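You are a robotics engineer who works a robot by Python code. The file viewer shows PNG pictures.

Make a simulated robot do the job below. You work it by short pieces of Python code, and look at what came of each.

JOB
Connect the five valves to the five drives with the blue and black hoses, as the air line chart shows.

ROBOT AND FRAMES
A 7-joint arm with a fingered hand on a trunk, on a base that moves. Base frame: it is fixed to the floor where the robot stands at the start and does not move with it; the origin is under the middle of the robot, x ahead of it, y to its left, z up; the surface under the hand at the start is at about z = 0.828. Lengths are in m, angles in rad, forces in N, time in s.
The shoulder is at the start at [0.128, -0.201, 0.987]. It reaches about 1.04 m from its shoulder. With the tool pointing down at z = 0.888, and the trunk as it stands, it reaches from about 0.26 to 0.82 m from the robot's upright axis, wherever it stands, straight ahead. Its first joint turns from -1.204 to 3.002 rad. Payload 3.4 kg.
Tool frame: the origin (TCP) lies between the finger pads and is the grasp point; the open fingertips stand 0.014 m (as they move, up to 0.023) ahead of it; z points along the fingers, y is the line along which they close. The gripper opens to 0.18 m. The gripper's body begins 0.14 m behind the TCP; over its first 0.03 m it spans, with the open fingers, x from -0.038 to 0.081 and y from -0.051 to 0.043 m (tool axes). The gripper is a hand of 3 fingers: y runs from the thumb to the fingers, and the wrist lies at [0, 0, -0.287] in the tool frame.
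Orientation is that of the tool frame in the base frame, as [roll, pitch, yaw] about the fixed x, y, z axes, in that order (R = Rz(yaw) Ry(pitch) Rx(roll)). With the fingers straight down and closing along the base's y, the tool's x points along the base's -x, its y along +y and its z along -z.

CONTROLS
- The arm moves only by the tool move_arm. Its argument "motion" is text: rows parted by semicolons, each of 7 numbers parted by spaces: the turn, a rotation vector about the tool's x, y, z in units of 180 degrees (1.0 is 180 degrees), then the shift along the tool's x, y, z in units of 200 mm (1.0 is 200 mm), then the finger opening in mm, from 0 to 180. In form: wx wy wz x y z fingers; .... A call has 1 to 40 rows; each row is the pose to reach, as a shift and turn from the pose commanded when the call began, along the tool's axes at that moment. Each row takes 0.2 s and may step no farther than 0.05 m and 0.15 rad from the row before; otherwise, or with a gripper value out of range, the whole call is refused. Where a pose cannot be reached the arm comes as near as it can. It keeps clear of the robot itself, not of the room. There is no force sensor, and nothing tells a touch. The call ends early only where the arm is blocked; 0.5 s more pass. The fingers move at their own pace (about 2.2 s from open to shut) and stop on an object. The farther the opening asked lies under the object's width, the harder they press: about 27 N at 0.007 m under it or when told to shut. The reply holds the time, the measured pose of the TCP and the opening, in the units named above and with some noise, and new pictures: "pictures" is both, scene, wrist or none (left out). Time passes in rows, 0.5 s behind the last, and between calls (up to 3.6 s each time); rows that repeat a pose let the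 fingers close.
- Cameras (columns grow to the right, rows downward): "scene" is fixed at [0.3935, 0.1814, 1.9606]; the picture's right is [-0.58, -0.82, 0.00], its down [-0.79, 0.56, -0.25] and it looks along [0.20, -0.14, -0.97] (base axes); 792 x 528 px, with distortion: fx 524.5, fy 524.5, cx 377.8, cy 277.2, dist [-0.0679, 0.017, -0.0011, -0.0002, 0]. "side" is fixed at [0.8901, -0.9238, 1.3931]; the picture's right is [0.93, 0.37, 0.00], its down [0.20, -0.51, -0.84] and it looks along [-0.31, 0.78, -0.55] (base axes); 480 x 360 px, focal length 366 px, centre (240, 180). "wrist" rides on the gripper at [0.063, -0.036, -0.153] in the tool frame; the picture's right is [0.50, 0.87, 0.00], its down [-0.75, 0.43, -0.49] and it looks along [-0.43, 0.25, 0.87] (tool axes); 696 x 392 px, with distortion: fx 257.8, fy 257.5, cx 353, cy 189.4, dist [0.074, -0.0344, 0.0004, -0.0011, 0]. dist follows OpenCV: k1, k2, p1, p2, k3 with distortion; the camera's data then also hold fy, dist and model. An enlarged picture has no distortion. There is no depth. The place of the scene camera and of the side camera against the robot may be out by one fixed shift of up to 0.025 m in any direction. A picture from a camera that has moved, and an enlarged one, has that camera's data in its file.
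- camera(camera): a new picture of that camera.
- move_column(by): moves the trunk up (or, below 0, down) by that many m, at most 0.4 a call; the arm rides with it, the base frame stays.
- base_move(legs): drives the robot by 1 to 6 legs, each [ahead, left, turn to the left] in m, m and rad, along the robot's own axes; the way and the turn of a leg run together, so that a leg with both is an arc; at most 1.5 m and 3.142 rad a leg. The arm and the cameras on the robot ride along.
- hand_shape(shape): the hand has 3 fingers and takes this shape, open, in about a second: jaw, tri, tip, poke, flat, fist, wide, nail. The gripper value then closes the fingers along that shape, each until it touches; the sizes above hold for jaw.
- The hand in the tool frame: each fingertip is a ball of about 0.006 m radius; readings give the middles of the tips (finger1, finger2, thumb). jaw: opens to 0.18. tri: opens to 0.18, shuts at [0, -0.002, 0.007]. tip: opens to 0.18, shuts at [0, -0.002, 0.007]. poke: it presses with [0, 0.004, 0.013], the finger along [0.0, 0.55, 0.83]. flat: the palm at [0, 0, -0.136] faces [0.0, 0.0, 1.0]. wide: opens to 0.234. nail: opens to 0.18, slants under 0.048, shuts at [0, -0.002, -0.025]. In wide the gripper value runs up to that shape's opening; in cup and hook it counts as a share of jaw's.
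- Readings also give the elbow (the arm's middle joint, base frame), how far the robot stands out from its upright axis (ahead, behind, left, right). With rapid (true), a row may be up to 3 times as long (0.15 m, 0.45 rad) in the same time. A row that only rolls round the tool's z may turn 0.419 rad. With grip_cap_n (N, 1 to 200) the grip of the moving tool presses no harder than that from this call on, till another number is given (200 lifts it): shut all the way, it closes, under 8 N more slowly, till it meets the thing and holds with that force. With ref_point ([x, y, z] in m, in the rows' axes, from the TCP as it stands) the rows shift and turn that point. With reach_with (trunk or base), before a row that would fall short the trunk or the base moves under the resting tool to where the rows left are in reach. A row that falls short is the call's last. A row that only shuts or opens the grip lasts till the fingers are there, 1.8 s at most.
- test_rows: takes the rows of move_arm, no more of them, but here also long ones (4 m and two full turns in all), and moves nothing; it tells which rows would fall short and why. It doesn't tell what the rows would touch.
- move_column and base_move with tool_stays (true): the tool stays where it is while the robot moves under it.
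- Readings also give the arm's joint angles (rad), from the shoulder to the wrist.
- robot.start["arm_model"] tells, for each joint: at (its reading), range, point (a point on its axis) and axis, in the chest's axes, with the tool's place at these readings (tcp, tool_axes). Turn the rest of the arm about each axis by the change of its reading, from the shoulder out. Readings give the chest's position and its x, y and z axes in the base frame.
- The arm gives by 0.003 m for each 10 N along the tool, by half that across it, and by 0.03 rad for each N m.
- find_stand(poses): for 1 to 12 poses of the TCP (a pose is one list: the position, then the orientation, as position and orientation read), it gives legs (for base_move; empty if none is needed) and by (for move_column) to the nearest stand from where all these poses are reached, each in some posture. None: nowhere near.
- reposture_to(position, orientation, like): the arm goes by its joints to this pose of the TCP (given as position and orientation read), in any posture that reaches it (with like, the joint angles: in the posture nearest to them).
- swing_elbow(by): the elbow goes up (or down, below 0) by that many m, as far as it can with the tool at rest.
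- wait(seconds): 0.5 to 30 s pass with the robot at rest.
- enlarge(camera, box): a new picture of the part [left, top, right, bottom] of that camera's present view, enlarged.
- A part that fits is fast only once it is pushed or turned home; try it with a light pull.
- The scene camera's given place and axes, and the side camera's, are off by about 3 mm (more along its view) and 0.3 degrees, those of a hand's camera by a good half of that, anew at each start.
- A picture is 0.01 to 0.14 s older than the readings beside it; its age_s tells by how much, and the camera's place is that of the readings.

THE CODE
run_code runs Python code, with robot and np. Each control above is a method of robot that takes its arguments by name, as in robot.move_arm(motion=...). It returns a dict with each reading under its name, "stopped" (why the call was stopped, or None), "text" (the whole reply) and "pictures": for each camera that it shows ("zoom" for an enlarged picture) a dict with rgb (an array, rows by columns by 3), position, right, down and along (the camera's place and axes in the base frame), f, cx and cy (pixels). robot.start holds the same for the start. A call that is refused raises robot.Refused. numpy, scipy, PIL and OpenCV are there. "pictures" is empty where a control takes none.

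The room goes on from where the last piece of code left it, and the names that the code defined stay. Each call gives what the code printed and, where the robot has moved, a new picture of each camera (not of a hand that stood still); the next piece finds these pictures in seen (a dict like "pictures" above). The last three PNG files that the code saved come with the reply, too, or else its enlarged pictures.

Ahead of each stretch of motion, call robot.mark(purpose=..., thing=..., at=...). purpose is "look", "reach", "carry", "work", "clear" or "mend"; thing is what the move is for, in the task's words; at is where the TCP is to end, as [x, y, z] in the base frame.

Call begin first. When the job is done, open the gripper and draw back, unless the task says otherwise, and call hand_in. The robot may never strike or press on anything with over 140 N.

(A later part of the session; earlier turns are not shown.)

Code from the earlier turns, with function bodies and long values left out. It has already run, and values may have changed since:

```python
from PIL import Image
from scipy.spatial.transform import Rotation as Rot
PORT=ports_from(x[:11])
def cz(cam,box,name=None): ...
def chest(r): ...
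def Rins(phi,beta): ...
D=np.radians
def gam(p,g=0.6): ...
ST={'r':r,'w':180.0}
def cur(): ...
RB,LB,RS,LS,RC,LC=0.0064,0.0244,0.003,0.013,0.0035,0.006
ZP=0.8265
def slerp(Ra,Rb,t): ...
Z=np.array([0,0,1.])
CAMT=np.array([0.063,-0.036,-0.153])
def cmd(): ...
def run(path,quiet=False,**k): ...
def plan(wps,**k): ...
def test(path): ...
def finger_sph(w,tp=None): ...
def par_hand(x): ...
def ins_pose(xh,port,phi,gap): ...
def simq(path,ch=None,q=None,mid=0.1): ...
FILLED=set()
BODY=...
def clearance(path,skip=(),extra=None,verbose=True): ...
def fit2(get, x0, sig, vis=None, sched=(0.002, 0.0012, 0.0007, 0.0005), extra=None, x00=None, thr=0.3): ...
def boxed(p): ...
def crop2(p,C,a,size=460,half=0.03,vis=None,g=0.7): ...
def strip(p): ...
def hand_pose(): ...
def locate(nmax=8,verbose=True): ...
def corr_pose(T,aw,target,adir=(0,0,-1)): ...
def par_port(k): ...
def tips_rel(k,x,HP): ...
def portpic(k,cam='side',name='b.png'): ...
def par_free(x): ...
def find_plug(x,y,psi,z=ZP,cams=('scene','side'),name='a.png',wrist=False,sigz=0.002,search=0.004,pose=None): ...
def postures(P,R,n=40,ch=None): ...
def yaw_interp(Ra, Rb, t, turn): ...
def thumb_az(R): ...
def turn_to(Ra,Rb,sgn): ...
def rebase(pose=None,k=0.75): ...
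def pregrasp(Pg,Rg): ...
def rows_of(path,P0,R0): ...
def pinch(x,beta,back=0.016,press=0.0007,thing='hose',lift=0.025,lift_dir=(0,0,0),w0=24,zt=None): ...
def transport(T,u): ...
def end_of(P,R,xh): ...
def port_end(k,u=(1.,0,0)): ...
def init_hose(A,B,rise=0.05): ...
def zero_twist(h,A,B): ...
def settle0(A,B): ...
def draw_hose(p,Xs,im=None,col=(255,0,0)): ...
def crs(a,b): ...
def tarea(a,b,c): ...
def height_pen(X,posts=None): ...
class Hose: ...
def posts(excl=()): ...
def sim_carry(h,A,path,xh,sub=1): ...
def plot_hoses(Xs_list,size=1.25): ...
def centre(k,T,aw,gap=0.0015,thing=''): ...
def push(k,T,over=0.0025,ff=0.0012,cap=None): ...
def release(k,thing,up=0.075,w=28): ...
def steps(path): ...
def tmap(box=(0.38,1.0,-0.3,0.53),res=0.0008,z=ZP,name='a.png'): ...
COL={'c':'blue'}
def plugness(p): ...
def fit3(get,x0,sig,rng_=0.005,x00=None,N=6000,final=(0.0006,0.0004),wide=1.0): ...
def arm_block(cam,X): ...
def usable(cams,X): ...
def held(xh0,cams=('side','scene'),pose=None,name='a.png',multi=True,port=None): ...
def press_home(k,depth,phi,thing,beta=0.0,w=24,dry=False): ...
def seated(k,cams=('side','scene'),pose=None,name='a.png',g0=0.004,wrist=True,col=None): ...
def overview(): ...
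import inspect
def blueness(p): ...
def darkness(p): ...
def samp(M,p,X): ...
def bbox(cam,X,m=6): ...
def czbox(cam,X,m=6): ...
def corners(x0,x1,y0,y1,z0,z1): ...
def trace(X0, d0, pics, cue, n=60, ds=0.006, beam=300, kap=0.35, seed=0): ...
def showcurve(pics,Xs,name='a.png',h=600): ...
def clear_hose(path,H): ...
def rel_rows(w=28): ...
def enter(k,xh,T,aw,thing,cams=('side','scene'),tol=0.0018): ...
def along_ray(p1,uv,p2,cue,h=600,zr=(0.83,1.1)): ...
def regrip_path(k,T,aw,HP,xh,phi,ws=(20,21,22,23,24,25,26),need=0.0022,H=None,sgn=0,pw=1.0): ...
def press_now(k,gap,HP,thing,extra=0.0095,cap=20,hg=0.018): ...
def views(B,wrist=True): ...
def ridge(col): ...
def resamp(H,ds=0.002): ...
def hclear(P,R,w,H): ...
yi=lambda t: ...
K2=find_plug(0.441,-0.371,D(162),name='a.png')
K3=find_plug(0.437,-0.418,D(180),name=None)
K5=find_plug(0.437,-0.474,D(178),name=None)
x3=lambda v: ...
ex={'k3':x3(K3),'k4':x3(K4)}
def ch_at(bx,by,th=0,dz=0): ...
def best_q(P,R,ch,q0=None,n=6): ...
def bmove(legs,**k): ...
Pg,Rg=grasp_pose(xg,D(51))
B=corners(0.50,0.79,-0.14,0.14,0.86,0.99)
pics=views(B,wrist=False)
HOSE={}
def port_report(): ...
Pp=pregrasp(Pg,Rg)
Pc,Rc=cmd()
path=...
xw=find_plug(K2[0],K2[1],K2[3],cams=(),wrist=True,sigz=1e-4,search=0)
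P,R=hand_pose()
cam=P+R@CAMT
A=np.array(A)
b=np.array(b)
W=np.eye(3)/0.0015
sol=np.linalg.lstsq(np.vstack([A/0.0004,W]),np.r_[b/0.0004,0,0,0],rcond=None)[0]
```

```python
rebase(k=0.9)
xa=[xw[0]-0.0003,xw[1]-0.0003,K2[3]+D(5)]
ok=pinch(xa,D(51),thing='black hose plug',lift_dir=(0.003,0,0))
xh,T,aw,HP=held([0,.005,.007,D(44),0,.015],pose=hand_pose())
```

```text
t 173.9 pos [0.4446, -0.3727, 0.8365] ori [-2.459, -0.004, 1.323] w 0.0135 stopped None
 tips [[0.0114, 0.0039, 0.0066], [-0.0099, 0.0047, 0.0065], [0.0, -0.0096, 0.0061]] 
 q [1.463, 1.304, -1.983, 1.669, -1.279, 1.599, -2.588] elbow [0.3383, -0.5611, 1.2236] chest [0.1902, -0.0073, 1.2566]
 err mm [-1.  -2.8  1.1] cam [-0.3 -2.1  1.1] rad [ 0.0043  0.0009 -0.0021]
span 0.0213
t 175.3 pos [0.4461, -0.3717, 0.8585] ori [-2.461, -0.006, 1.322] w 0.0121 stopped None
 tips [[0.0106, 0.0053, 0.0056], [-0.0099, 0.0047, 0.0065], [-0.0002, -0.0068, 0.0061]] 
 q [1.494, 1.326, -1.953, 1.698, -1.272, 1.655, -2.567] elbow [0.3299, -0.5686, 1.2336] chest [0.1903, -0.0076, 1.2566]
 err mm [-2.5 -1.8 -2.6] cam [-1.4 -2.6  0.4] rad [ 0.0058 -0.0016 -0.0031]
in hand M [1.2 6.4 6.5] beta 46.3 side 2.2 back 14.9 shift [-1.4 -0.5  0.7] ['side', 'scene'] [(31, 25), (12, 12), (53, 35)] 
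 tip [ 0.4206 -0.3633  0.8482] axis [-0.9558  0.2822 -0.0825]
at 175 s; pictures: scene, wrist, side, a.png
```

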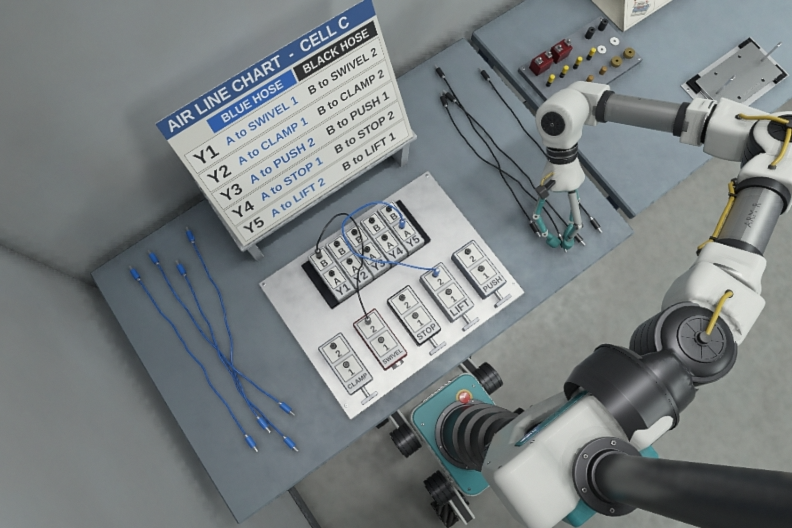

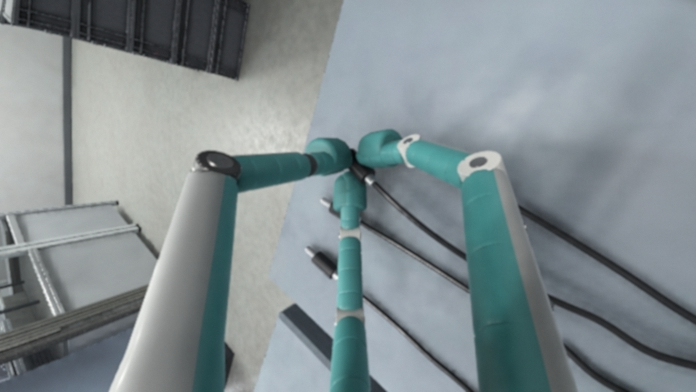

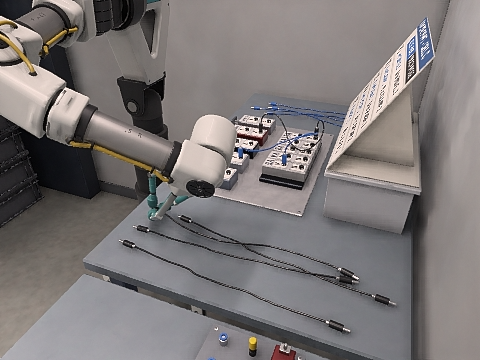

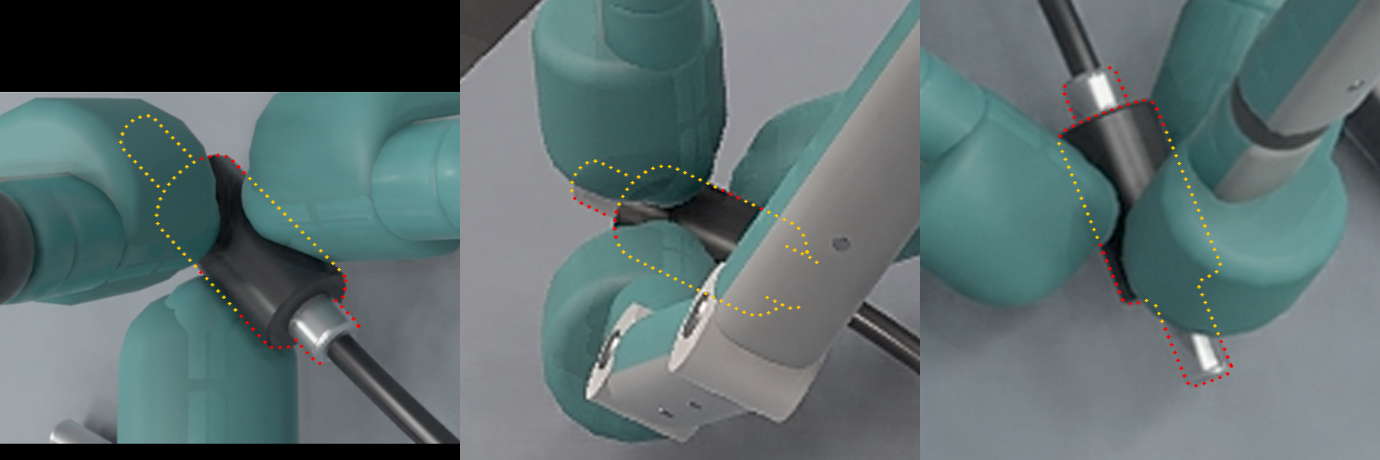

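```python
src=inspect.getsource(trace).replace("-50*(Xn[:,2]<ZT)","-50*(Xn[:,2]<ZT)-20*sum((d_box(Xn,*v)<-0.001) for v in BOX.values())"); exec(src); TRSRC=src
HOSE['k1']=trace(PORT['Y1B']+Z*0.034,[0.1,-0.3,1],pics,ridge('black'),n=69,kap=0.2,beam=600); print(HOSE['k1'][::6])
def hand_sph_all(w):
    S,rr=finger_sph(max(w,9)); return np.vstack([S,[b_[0] for b_ in BODY]]),np.r_[rr,[b_[1] for b_ in BODY]]
def hose_hits(P,R,w,xh=None):
    S,rr=hand_sph_all(w); X=S@R.T+P; out={}
    if xh is not None:
        C,a=par_hand(xh); Q=np.array([C+a*s for s in np.linspace(0.011,-0.028,9)]); X=np.vstack([X,Q@R.T+P]); rr=np.r_[rr,[0.003,0.003,0.0064,0.0064,0.0064,0.0064,0.0064,0.0064,0.003]]
    for n,H in HOSE.items():
        H=resamp(H,0.003); d=np.linalg.norm(X[:,None]-H[None],axis=2)-rr[:,None]-0.0018; i,j=np.unravel_index(d.argmin(),d.shape)
        part='plug' if i>=135+len(BODY) else 'body' if i>=135 else ['f1','f2','th'][i//45]+('t' if i%45<5 else 'd' if i%45<13 else 'm' if i%45<29 else 'p')
        if d.min()<0.004: out[n]=(round(float(d.min())*1000),part)
    return out
def scan_phi(k,xh,phis):
    for phi in phis:
        Pi,Ri=ins_pose(xh,PORT[k],D(phi),-0.007); o=clearance([(Pi,Ri,9),(Pi-Z*0.003,Ri,23)],skip=(k,),verbose=False); o=[(a,round(float(v[0])*1000)) for a,v in o if a not in ('valves',k[:-1])][:2]
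        Pu=PORT[k]+Z*0.025; print(phi,o,'slant',hose_hits(Pi,Ri,9,xh),'hover',hose_hits(Pi+Z*0.015,Ri,9,xh),'upright',hose_hits(Pu,Rins(D(phi),0),23),'q',round(float(best_q(Pi,Ri,chest(ST['r']),n=3)[0]),2))
scan_phi('Y5B',xh,range(60,181,10))
```

```text
[[ 0.7211  0.0895  0.9124]
 [ 0.7313  0.0729  0.9412]
 [ 0.7456  0.0406  0.9453]
 [ 0.7511  0.0076  0.9347]
 [ 0.74   -0.0107  0.9075]
 [ 0.7143 -0.0104  0.8827]
 [ 0.6836  0.0023  0.8735]
 [ 0.6557  0.0227  0.8828]
 [ 0.6376  0.0439  0.905 ]
 [ 0.616   0.0595  0.929 ]
 [ 0.5861  0.0763  0.9387]
 [ 0.555   0.084   0.9243]]
60 [('chart', -61), ('stand', -3)] slant {} hover {} upright {'b1': (-7, 'f2m')} q 0.01
70 [('chart', -45), ('stand', 5)] slant {'k1': (3, 'thp')} hover {'k1': (-1, 'thp')} upright {'b1': (0, 'f2m')} q 0.04
80 [('chart', -25), ('Y4B', 2)] slant {'b1': (1, 'thp'), 'k1': (-6, 'thm')} hover {'b1': (-2, 'thp'), 'k1': (-2, 'thp')} upright {'b1': (-7, 'thm')} q 0.1
90 [('chart', -4), ('Y4B', 1)] slant {'b1': (-5, 'thp'), 'k1': (0, 'thm')} hover {'b1': (-4, 'f2m')} upright {'b1': (-1, 'thm')} q 0.14
100 [('Y4B', 2), ('Y5A', 6)] slant {'b1': (-2, 'f2m')} hover {'b1': (-8, 'f2m')} upright {} q 0.19
110 [('Y4B', 6), ('Y5A', 7)] slant {'b1': (-7, 'f2m')} hover {'b1': (-3, 'f2m')} upright {} q 0.24
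120 [('Y5A', 9), ('Y4A', 11)] slant {'b1': (-4, 'f2m')} hover {'b1': (2, 'f2m')} upright {} q 0.28
130 [('Y4A', 6), ('Y5A', 13)] slant {'b1': (-3, 'f1m')} hover {'b1': (3, 'f1m')} upright {} q 0.33
140 [('Y4A', 5), ('Y5A', 18)] slant {'b1': (-6, 'f1m')} hover {'b1': (-4, 'f1m')} upright {} q 0.4
150 [('Y4A', 8), ('Y5A', 11)] slant {'b1': (1, 'f1m')} hover {'b1': (-7, 'f1m')} upright {} q 0.4
160 [('Y5A', 4), ('Y4A', 16)] slant {} hover {'b1': (-1, 'f1m')} upright {'b1': (1, 'thm')} q 0.43
170 [('Y5A', -5), ('Y4A', 24)] slant {} hover {'b1': (0, 'thm')} upright {'b1': (-4, 'thm')} q 0.38
180 [('Y5A', -13), ('Y4B', 26)] slant {} hover {'b1': (-8, 'thm')} upright {'b1': (-6, 'thm')} q 0.27
at 175 s; pictures: none, as the robot has not moved
```

```python
scan_phi('Y5B',xh,range(190,241,8))
print('Y4B'); scan_phi('Y4B',xh,range(100,241,14))
```

```text
190 [('Y5A', -6), ('Y4B', 26)] slant {} hover {'b1': (-1, 'thm')} upright {'b1': (0, 'thm')} q 0.21
198 [('Y5A', 1), ('Y4B', 26)] slant {} hover {} upright {'b1': (-6, 'f1m')} q 0.21
206 [('Y5A', 7), ('Y4B', 26)] slant {} hover {} upright {'b1': (-3, 'f1m')} q 0.27
214 [('Y5A', 14), ('Y4B', 27)] slant {} hover {} upright {'b1': (3, 'f1m')} q 0.32
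222 [('Y5A', 18), ('Y4B', 28)] slant {} hover {'b1': (3, 'f1m')} upright {} q 0.4
230 [('Y5A', 14), ('Y4B', 29)] slant {'b1': (0, 'f1m')} hover {'b1': (-1, 'f1m')} upright {} q 0.22
238 [('Y5A', 10), ('Y4B', 31)] slant {'b1': (-5, 'f1m')} hover {'b1': (-4, 'f1m')} upright {} q 0.16
Y4B
100 [('Y3B', 2), ('Y2B', 13)] slant {'b1': (1, 'thm'), 'k1': (0, 'thd')} hover {'b1': (-6, 'thm')} upright {'b1': (2, 'f2m')} q 0.17
114 [('Y3B', 8), ('Y2A', 14)] slant {'b1': (-7, 'thm')} hover {'b1': (4, 'thm')} upright {'b1': (-7, 'f2m')} q 0.23
128 [('Y3A', 6), ('Y2A', 16)] slant {'b1': (-5, 'f1m')} hover {'b1': (-2, 'f1m')} upright {'b1': (3, 'f2m')} q 0.3
142 [('Y3A', 5), ('Y4A', 18)] slant {'b1': (-3, 'f1m')} hover {'b1': (-7, 'f1m')} upright {} q 0.37
156 [('Y4A', 9), ('Y3A', 12)] slant {} hover {'b1': (0, 'f1m')} upright {} q 0.41
170 [('Y4A', 2), ('Y5A', 24)] slant {'b1': (-2, 'f2m')} hover {'b1': (-5, 'f2m')} upright {'k1': (3, 'f1m')} q 0.45
184 [('Y4A', 1), ('Y5B', 25)] slant {'b1': (-6, 'f2m')} hover {'b1': (-4, 'f2m')} upright {'b1': (-3, 'f1m'), 'k1': (1, 'f1m')} q 0.32
198 [('Y4A', 5), ('Y5A', 16)] slant {'b1': (4, 'f2m')} hover {'b1': (3, 'f2m')} upright {'b1': (-3, 'f1m')} q 0.22
212 [('Y5A', 1), ('Y4A', 14)] slant {} hover {} upright {} q 0.31
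226 [('Y5A', -12), ('Y5B', 19)] slant {'b1': (1, 'thm')} hover {'b1': (-7, 'thm')} upright {'b1': (-2, 'thm')} q 0.42
240 [('Y5A', 3), ('Y5B', 12)] slant {} hover {} upright {'b1': (-5, 'thm')} q 0.0
at 175 s; pictures: none, as the robot has not moved
```

```python
def drag(path,xh,tail,L=0.405,z=ZP):
    t=np.array(tail,float); C,a=par_hand(xh); d0=None; pts=[cmd()]+[p[:2] for p in path]
    for (P0,R0),(P1,R1) in zip(pts[:-1],pts[1:]):
        for s in np.linspace(0.1,1,10):
            A=(P0+R0@(C-a*0.03))*(1-s)+(P1+R1@(C-a*0.03))*s; h=A[2]-z; Le=L+0.018*np.exp(-h/0.08); rr=np.sqrt(max(Le**2-h*h,1e-4)); v=A[:2]-t; n=np.linalg.norm(v)
            if n>rr: t=t+v/n*(n-rr); d0=np.degrees(np.arctan2(-v[1],-v[0]))
    return t,d0
k='Y5B'; phi=D(215); Pi,Ri=ins_pose(xh,PORT[k],phi,0.008); Pc,Rc=cmd(); turn=turn_to(Rc,Ri,1); yi=lambda t:yaw_interp(Rc,Ri,t,turn); print(np.degrees(turn),Pi)
for apex in ([0.45,-0.16,1.10],[0.47,-0.12,1.10],[0.44,-0.2,1.12]):
    wps=[(np.array([0.445,-0.31,0.98]),yi(0.05),9),(np.array(apex),yi(0.2),9),(np.array([0.60,-0.18,1.07]),yi(0.65),9),(Pi+np.array([0.0,-0.04,0.07]),Ri,9),(Pi,Ri,9,0.45)]
    path=plan(wps,blend=0.7); print(drag(path,xh,[0.871,-0.375])); clearance(path,skip=(k,)); t=test(path); S=simq(path); print(S[:,:7].min(0),S[:,:7].max(0))
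print([hose_hits(*p,xh) for p in path[-10:]])
```

```text
46.82325403975958 [ 0.7145 -0.1007  0.9143]
(array([ 0.7391, -0.3328]), np.float64(-31.48088072098285))
clear mm: [('Y5A', np.float64(14.5), 22), ('valves', np.float64(26.0), 22), ('Y4B', np.float64(42.0), 22), ('table', np.float64(44.7), 0), ('vbase', np.float64(54.0), 22)]
23 rows: every row is in reach

[ 1.4147  0.9764 -1.8347  1.7209 -2.4034  0.7849 -2.5291] [ 1.911   1.3391 -1.5935  2.2646 -1.037   1.8319 -1.9019]
(array([ 0.7365, -0.3226]), np.float64(-38.279351449902855))
clear mm: [('Y5A', np.float64(14.5), 23), ('valves', np.float64(26.0), 23), ('Y4B', np.float64(42.0), 23), ('table', np.float64(44.7), 0), ('vbase', np.float64(54.0), 23)]
24 rows: every row is in reach

[ 1.4209  0.8722 -1.8347  1.7209 -2.4044  0.7827 -2.5291] [ 1.921   1.3391 -1.6084  2.2646 -1.031   1.8282 -1.8673]
(array([ 0.7297, -0.3363]), np.float64(-26.7569391297804))
clear mm: [('Y5A', np.float64(14.5), 22), ('valves', np.float64(26.0), 22), ('Y4B', np.float64(42.0), 22), ('table', np.float64(44.7), 0), ('vbase', np.float64(54.0), 22)]
23 rows: every row is in reach

[ 1.4148  1.061  -1.8347  1.7209 -2.4034  0.7849 -2.5291] [ 1.9294  1.3394 -1.5915  2.2647 -1.0193  1.8613 -1.9635]
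[{}, {}, {}, {}, {}, {}, {}, {'b1': (-2, 'f1d')}, {'b1': (0, 'f1m')}, {}]
at 175 s; pictures: scene, wrist, side
```

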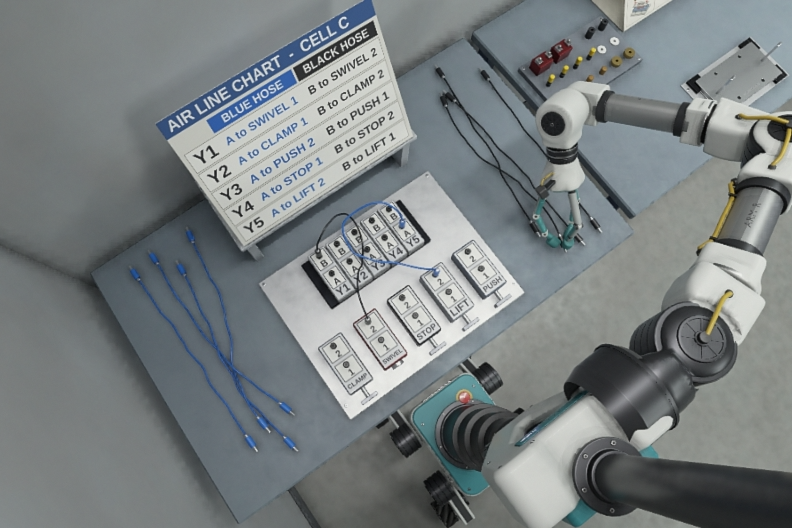

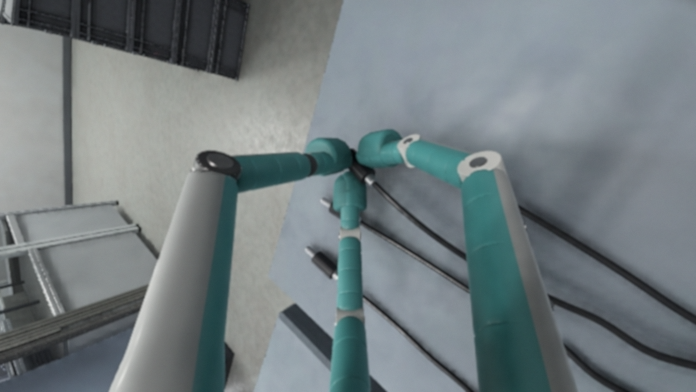

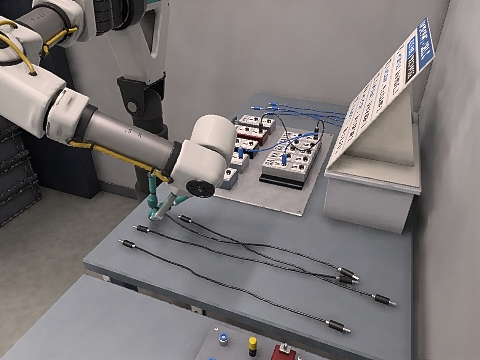

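```python
def mix(Ra,Rb,turn,a,b):
    Rb0=Rot.from_rotvec([0,0,-turn]).as_matrix()@Rb; return Rot.from_rotvec([0,0,turn*b]).as_matrix()@slerp(Ra,Rb0,a)
mi=lambda a,b:mix(Rc,Ri,turn,a,b)
wps=[(np.array([0.445,-0.31,0.98]),mi(0.05,0),9),(np.array([0.455,-0.115,1.115]),mi(0.25,0),9),(np.array([0.61,-0.15,1.07]),mi(0.85,0.2),9),(Pi+np.array([0.004,-0.04,0.065]),Ri,9),(Pi+np.array([0.002,-0.012,0.015]),Ri,9,0.6),(Pi,Ri,9,0.35)]
path=plan(wps,blend=0.6); print(drag(path,xh,[0.871,-0.375])); clearance(path,skip=(k,)); t=test(path); print([hose_hits(*p,xh) for p in path[-8:]]); print(steps(path).max(0))
if 'every row' in t:
    robot.mark(purpose='carry',thing='black hose plug to Y5 B',at=list(map(float,Pi)))
    r=run(path); xh,T,aw,HP=held(xh); print((T-PORT[k])*1000)
    pS=cz('side',[190,80,370,290]); Image.fromarray(gam(pS,0.7)).resize((810,945),Image.BICUBIC).save('b.png')
```

```text
(array([ 0.7083, -0.3093]), np.float64(-38.299129372317616))
clear mm: [('Y5A', np.float64(14.5), 24), ('valves', np.float64(26.0), 24), ('Y4B', np.float64(42.0), 24), ('table', np.float64(46.2), 0), ('vbase', np.float64(54.0), 24)]
25 rows: every row is in reach

[{}, {}, {}, {}, {}, {'b1': (0, 'f1d')}, {'b1': (0, 'f1m')}, {}]
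[0.045  0.135  0.1327]
t 180.7 pos [0.7154, -0.1014, 0.9128] ori [2.335, 0.034, 2.14] w 0.0111 stopped None
 tips [[0.011, 0.0049, 0.0076], [-0.0099, 0.0047, 0.0065], [0.0002, -0.0067, 0.0052]] 
 q [1.674, 1.045, -1.944, 2.224, -2.45, 0.754, -2.129] elbow [0.4283, -0.5179, 1.2568] chest [0.192, -0.0067, 1.2521]
 err mm [ 0.9 -0.7 -1.5] cam [ 1.7 -0.6  0.6] rad [ 0.0027  0.0026 -0.0024]
rings [('Y4A', [0.8, 1.9]), ('Y4B', [0.8, 1.8]), ('Y3B', [0.8, 1.7])] 
 corr [-0.5 -1.6 -0.2] [ 0.0001 -0.0003  0.0011] res 0.5
in hand M [1.1 7.5 7.8] beta 46.0 side 1.4 back 15.1 shift [-0.3 -0.1  0.2] ['side', 'scene'] [(31, 28), (31, 23), (30, 26)] 
 tip [ 0.724  -0.0966  0.8852] axis [ 0.0089 -0.0063 -0.9999]
[ 2.492  -1.838   6.7731]
at 181 s; pictures: scene, wrist, side, a.png, b.png
```

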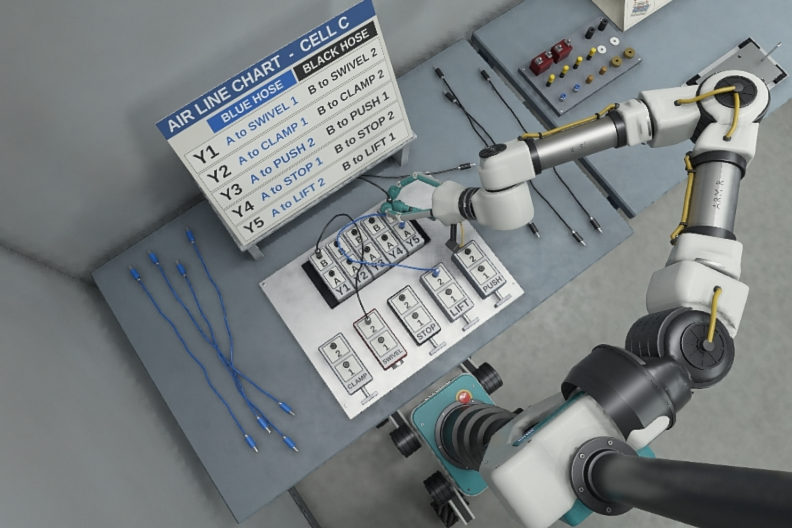

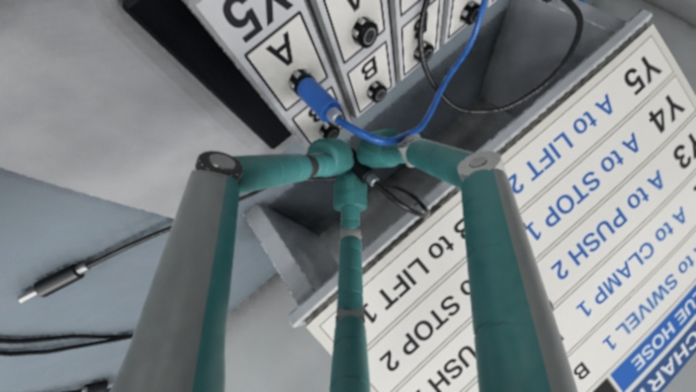

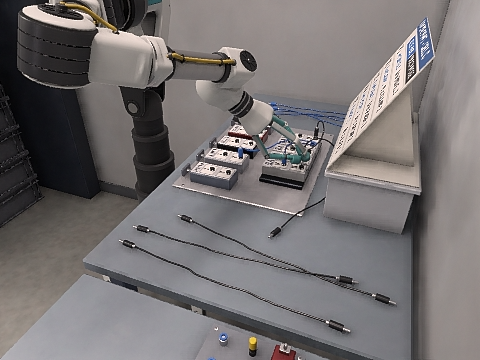

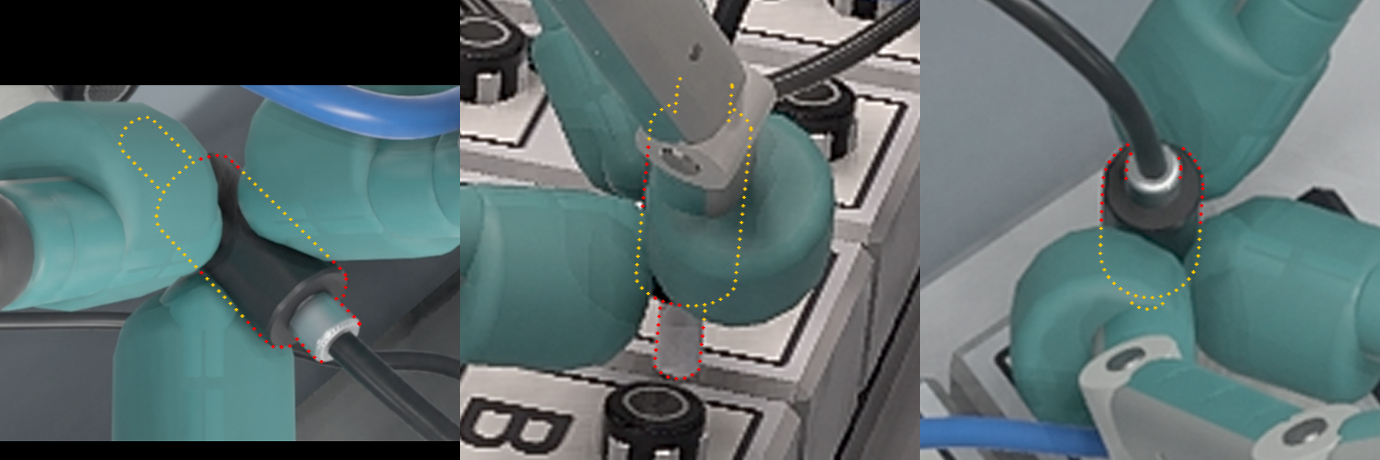

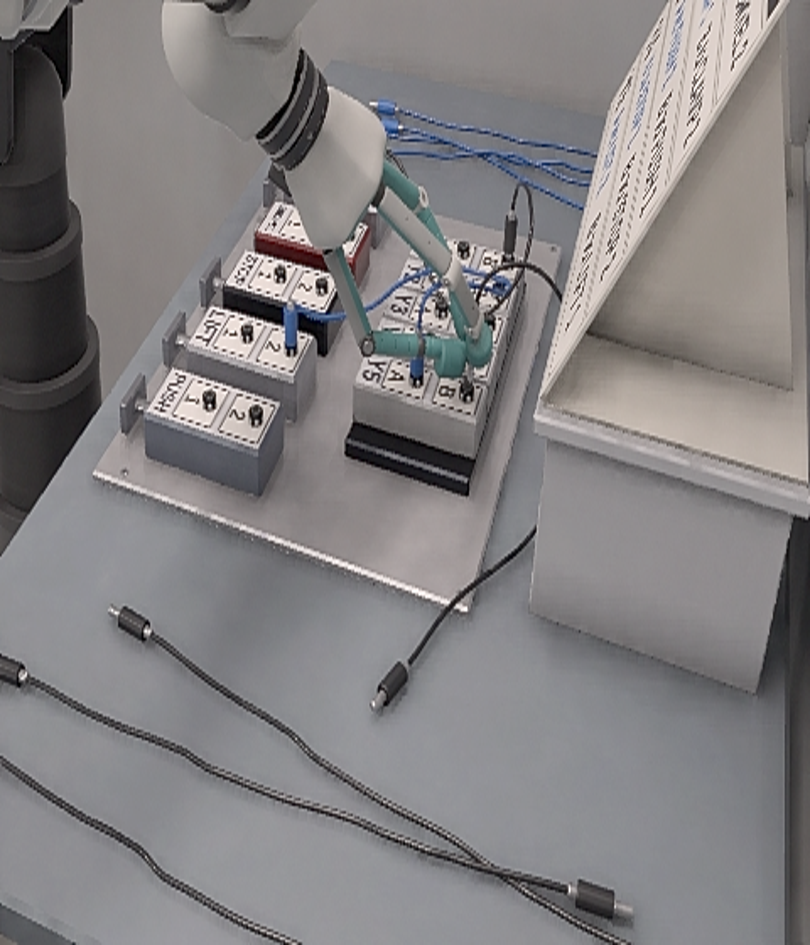

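```python
ok,xh,T,aw=enter(k,xh,T,aw,'black hose plug into Y5 B'); print(ok)
```

```text
t 181.8 pos [0.7113, -0.1013, 0.9081] ori [2.339, 0.022, 2.14] w 0.0112 stopped None
 tips [[0.011, 0.0049, 0.0076], [-0.0099, 0.0047, 0.0065], [0.0002, -0.0067, 0.0052]] 
 q [1.662, 1.044, -1.943, 2.222, -2.456, 0.749, -2.122] elbow [0.4301, -0.5144, 1.2518] chest [0.1918, -0.0067, 1.2521]
 err mm [-1.  -2.3 -1. ] cam [-0.2 -0.9 -1.1] rad [ 0.0044  0.0035 -0.0025]
rings [('Y4A', [-0.8, 1.2]), ('Y4B', [-1.0, 1.2])] 
 corr [ 0.6 -1.3  0.2] [-0.0001 -0.0003  0.    ] res 0.2
in hand M [1.1 7.5 7.7] beta 46.2 side 1.4 back 15.2 shift [-0.2  0.   0.3] ['side', 'scene'] [(31, 28), (29, 21), (31, 27)] 
 tip [ 0.7207 -0.0952  0.8797] axis [-0.0042 -0.0011 -1.    ]
at mouth [-0.8354 -0.5118  1.3129]
t 183.1 pos [0.7098, -0.1011, 0.8983] ori [2.336, 0.025, 2.137] w 0.011 stopped None
 tips [[0.0094, 0.0046, 0.0072], [-0.0099, 0.0052, 0.0056], [0.0, -0.005, 0.0043]] 
 q [1.634, 1.042, -1.939, 2.218, -2.492, 0.744, -2.107] elbow [0.433, -0.5158, 1.2466] chest [0.1909, -0.0052, 1.2519]
 err mm [-2.3 -1.9  1.1] cam [-1.5 -2.   0.9] rad [ 0.0035 -0.0006 -0.0054]
rings [('Y4A', [-1.7, 0.5]), ('Y4B', [-2.1, 0.3]), ('Y3B', [-2.1, -0.1])] 
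 corr [ 0.9 -0.9  0.7] [ 0.0003 -0.0002  0.0006] res 0.3
in hand M [1.1 8.1 7.1] beta 44.7 side 2.0 back 14.7 shift [-0.3  0.   0.4] ['side', 'scene'] [(28, 25), (7, 3), (30, 26)] 
 tip [ 0.7203 -0.095   0.8722] axis [ 0.0165  0.0224 -0.9996]
after push [-1.2306 -0.2279 -6.2749] off [-0.9037 -3.081   1.7684]
True
at 183 s; pictures: scene, wrist, side, a.png, b.png
```

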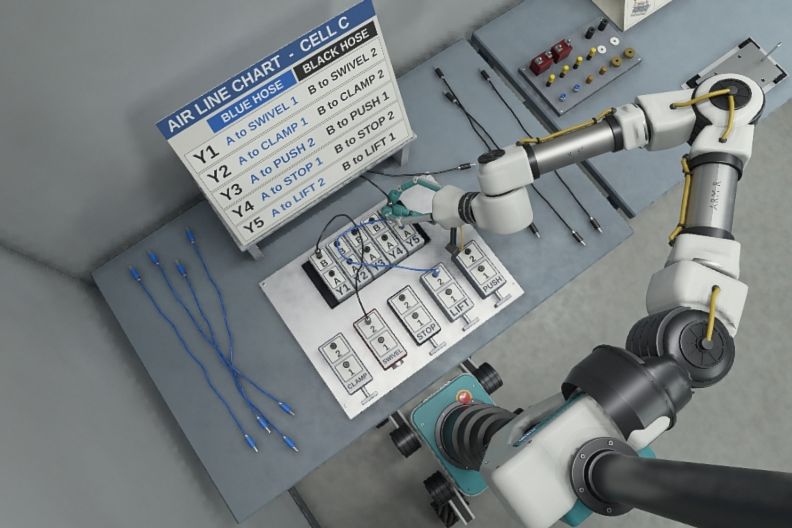

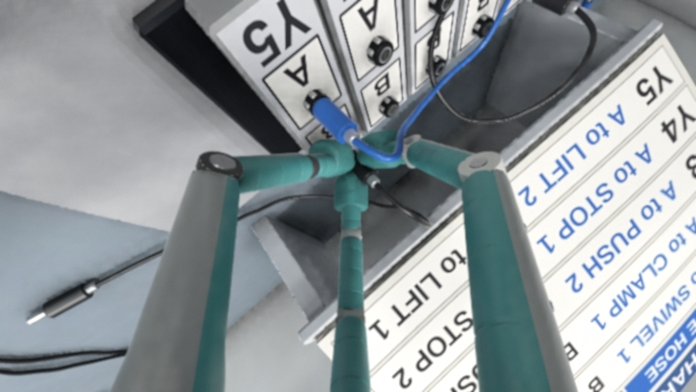

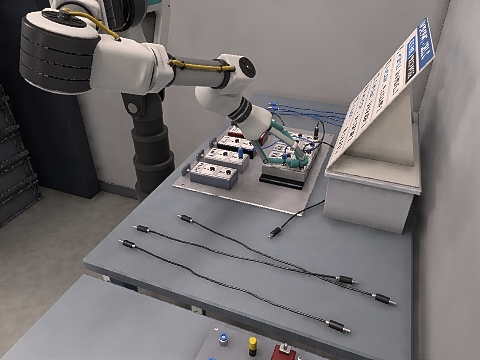

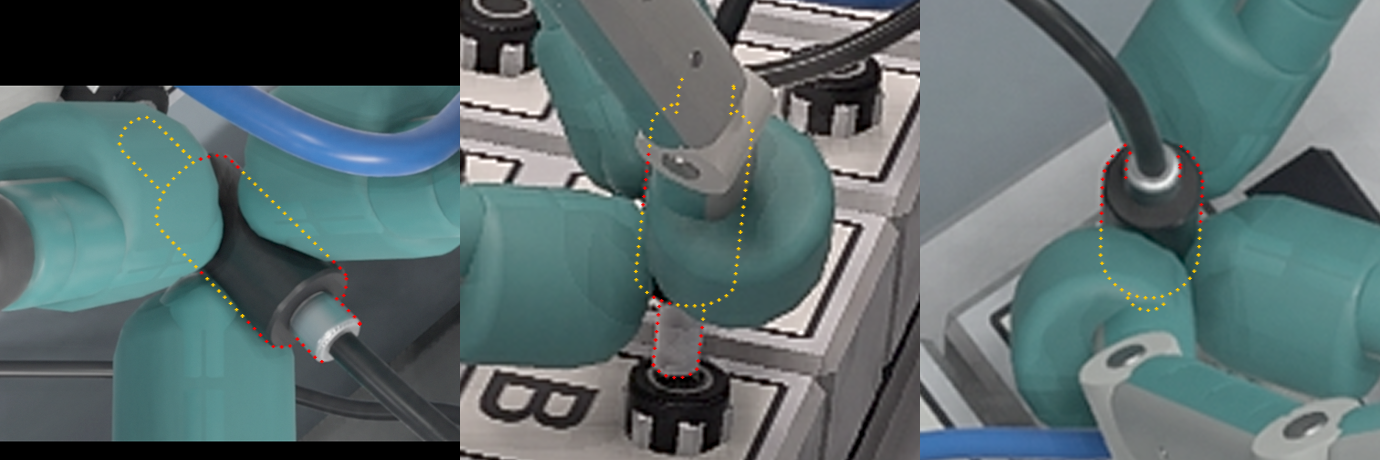

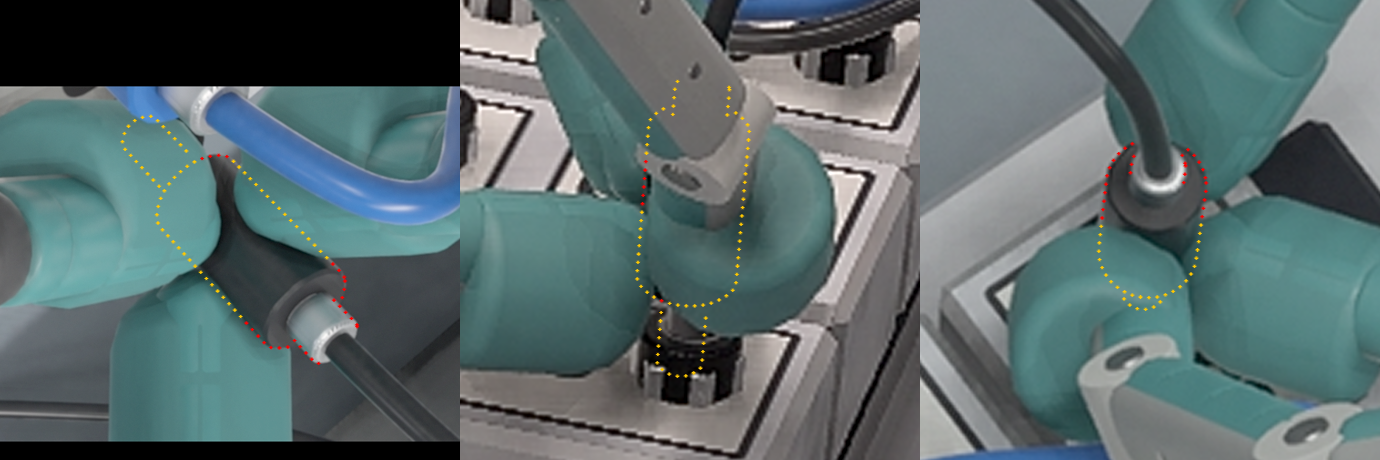

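```python
def regrip(k,T,aw,HP,xh,phi,thing,pw=1.3,hg=0.018,dry=False,**kw):
    dP,dR=ST['free_off']; old=cmd(); ST['cmd']=(old[0]+dP,dR@old[1])
    path=regrip_path(k,T,aw,HP,xh,phi,pw=pw,hg=hg,ws=(23,),**kw); clearance(path,skip=(k,)); t=test(path); print([hose_hits(*p) for p in path[::2]])
    if dry or 'every row' not in t: ST['cmd']=old; return None,None
    robot.mark(purpose='work',thing=thing,at=list(map(float,path[-1][0])))
    r=run(path); HP=locate(); print('off target',(HP[0]-path[-1][0])*1000)
    xs,im=seated(k,g0=LS-(PORT[k][2]-T[2]),pose=HP); return HP,xs
HP2,xs=regrip(k,T,aw,HP,xh,D(218),'black hose plug in Y5 B: regrip to press it home')
```

```text
w 23 plug clear [1.5 1.4 1.4 2.  3.  4.2 5.1]
clear mm: [('Y5A', np.float64(16.3), 2), ('stand', np.float64(18.3), 6), ('valves', np.float64(20.1), 0), ('chart', np.float64(22.3), 6), ('Y4B', np.float64(27.2), 6)]
7 rows: every row is in reach

[{}, {}, {}, {}]
t 185.1 pos [0.7204, -0.0932, 0.9096] ori [-3.138, 0.002, 2.232] w 0.0234 stopped None
 tips [[0.0154, 0.0088, 0.007], [-0.0144, 0.0087, 0.007], [-0.0005, -0.0184, 0.0065]] 
 q [1.812, 0.569, -2.025, 1.574, -1.389, 1.241, -2.861] elbow [0.5459, -0.379, 1.3112] chest [0.1927, -0.005, 1.2536]
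 err mm [-1.1  1.5 -0.4] cam [0.8 1.3 0.4] rad [-0.0038  0.0016 -0.002 ]
rings [('Y4A', [-0.4, 0.5]), ('Y3A', [-0.4, 0.2]), ('Y3B', [-0.6, 0.1])] 
 corr [ 0.4 -0.4  0.7] [ 0.0003 -0.0001  0.0006] res 0.3
off target [0.0588 0.647  0.7798]
Y5B gap mm 7.1 tilt [-0.11  -0.021] off [0.3 0.1] ['side', 'scene'] [(65, 54), (56, 45), (59, 39)]
at 185 s; pictures: scene, wrist, side, a.png
```

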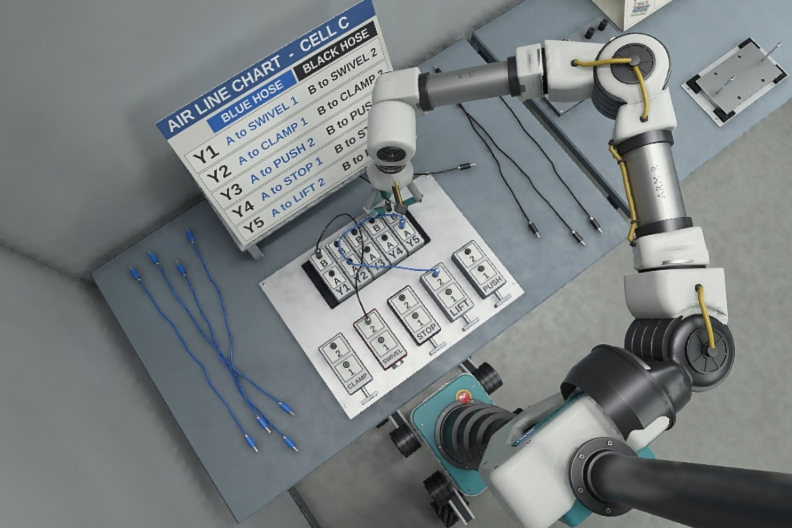

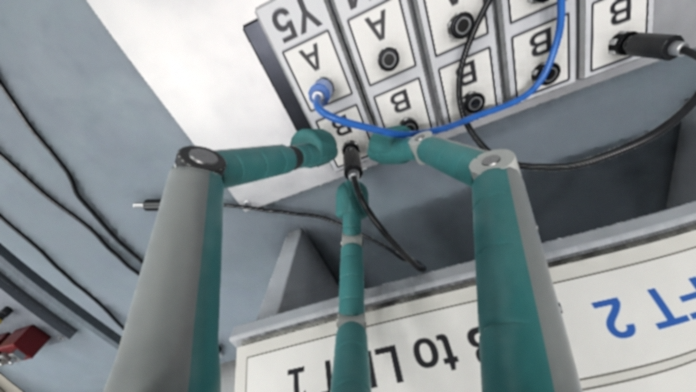

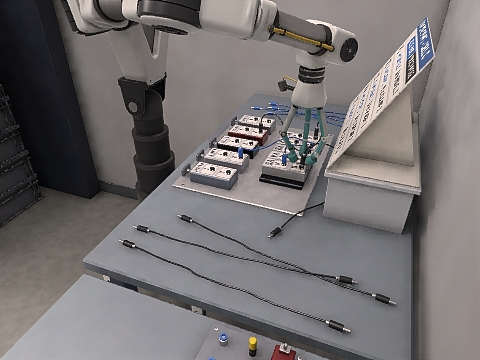

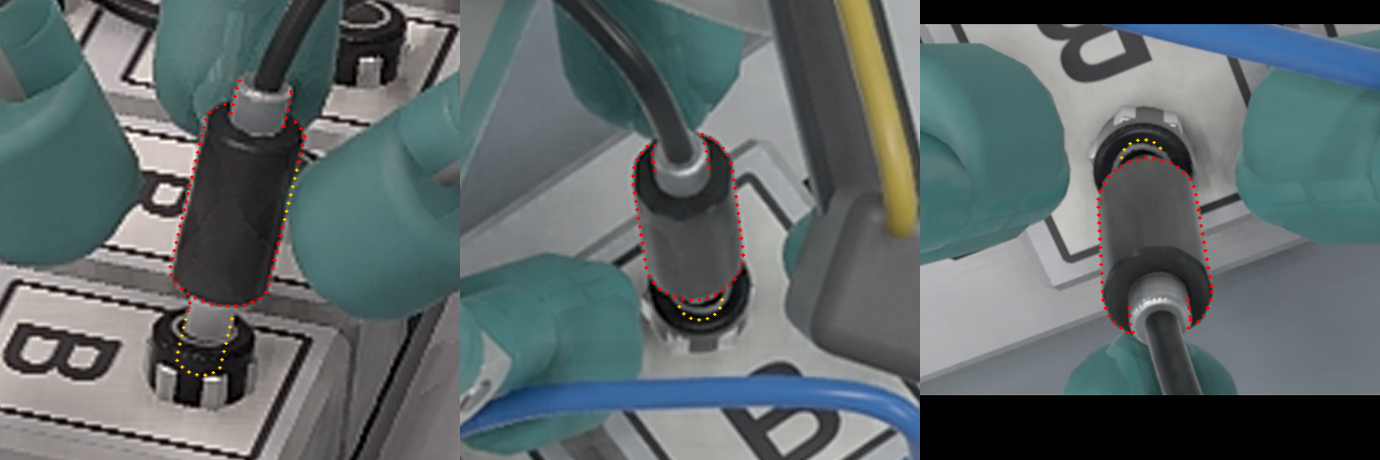

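```python
HP=press_now(k,xs[0],HP2,'black hose plug in Y5 B')
xs,im=seated(k,g0=0.0005,pose=HP); portpic(k);
```

```text
t 187.6 pos [0.7201, -0.095, 0.9] ori [3.132, -0.001, 2.242] w 0.0126 stopped None
 tips [[0.0082, 0.0039, 0.0048], [-0.0097, 0.0051, 0.0063], [0.0002, -0.0084, 0.0042]] 
 q [1.772, 0.567, -2.03, 1.562, -1.417, 1.206, -2.871] elbow [0.5458, -0.3826, 1.3107] chest [0.1896, -0.0042, 1.2635]
 err mm [-1.4 -0.3  5.9] cam [-1.  -1.   5.4] rad [ 0.0067 -0.0069  0.0094]
rings [('Y4A', [-0.6, 0.2]), ('Y3A', [-0.6, -0.1]), ('Y3B', [-0.8, -0.1])] 
 corr [ 0.5 -0.2  0.7] [ 0.0003 -0.      0.0001] res 0.2
arm gave mm [-0.0724 -0.0261  6.4443] went down 10.172357879469796
Y5B gap mm 0.1 tilt [-0.066 -0.033] off [-0.   0.3] ['side', 'scene'] [(24, 19), (23, 21), (24, 24)]
at 188 s; pictures: scene, wrist, side, a.png, b.png
```

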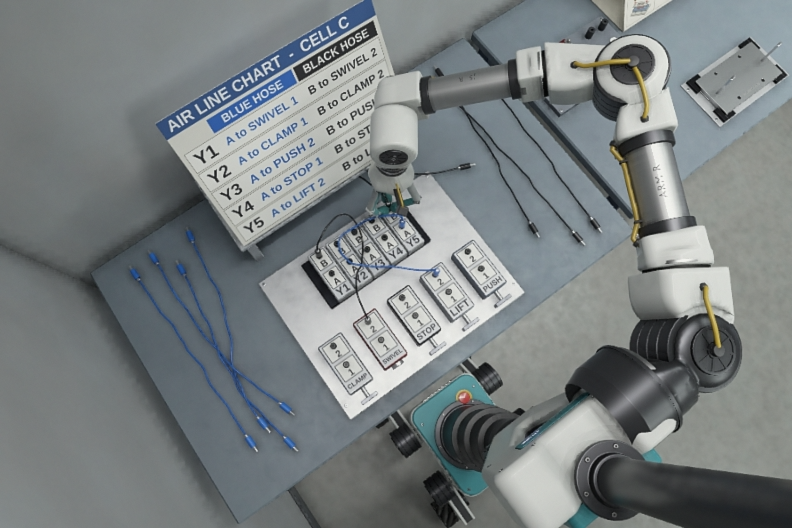

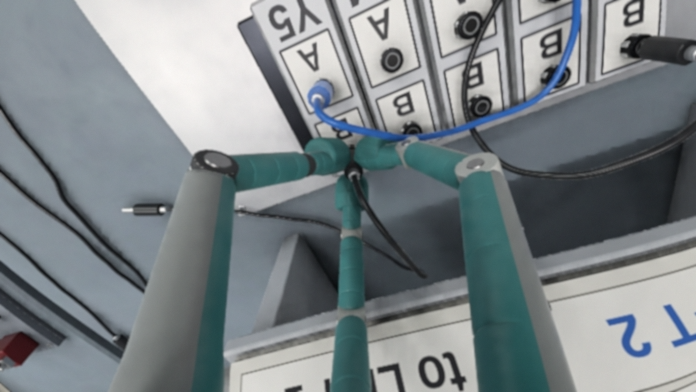

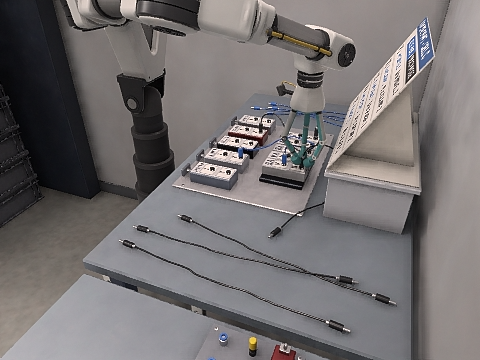

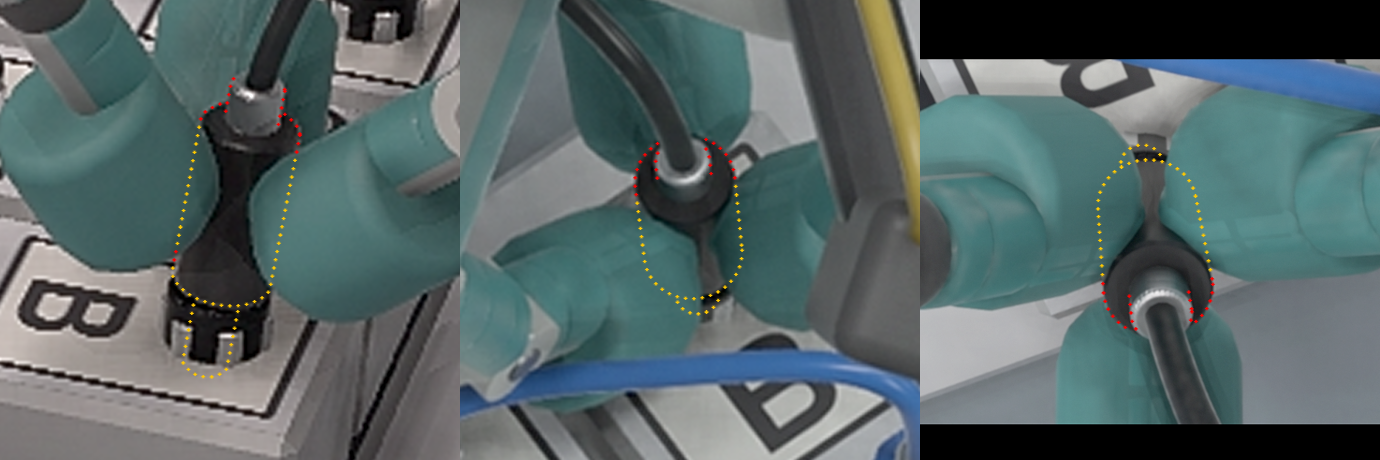

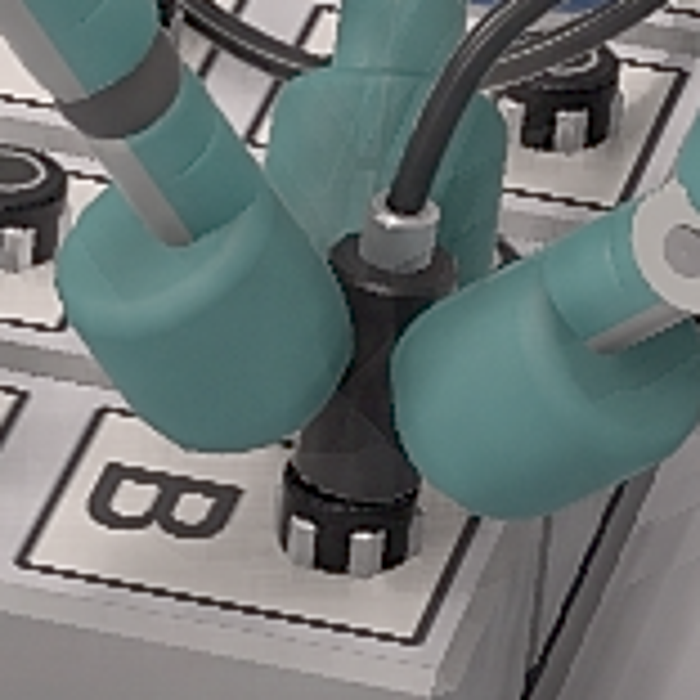

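```python
Pc,Rc=cmd(); d=np.r_[xs[1:3],0]*0.028
r=run([(Pc+d,Rc,4),(Pc+d*0.8+Z*0.006,Rc,4),(Pc+d*0.6+Z*0.0115,Rc,4)]); HP=locate(); print('arm gave',(HP[0]-cmd()[0])*1000)
xs,im=seated(k,g0=0.0005,pose=HP); portpic(k);
```

```text
t 188.7 pos [0.72, -0.0955, 0.9024] ori [3.137, -0.003, 2.24] w 0.0122 stopped None
 tips [[0.0075, 0.0038, 0.0067], [-0.0087, 0.0061, 0.0063], [-0.0002, -0.0069, 0.0049]] 
 q [1.777, 0.578, -2.026, 1.576, -1.417, 1.211, -2.869] elbow [0.5453, -0.3851, 1.3096] chest [0.192, -0.0035, 1.2639]
 err mm [-0.4 -0.2 -3.2] cam [-1.9 -1.1 -3.6] rad [ 0.0052 -0.0018  0.0074]
rings [('Y4A', [-1.1, 1.1]), ('Y3A', [-1.0, 1.0]), ('Y3B', [-1.1, 0.8])] 
 corr [ 1.1 -1.   0.2] [ 0.     -0.0003  0.001 ] res 0.4
arm gave [ 0.1314 -1.001  -3.2137]
Y5B gap mm 0.1 tilt [-0.035  0.017] off [ 0.  -0.1] ['side', 'scene'] [(18, 12), (22, 19), (23, 23)]
at 189 s; pictures: scene, wrist, side, a.png, b.png
```

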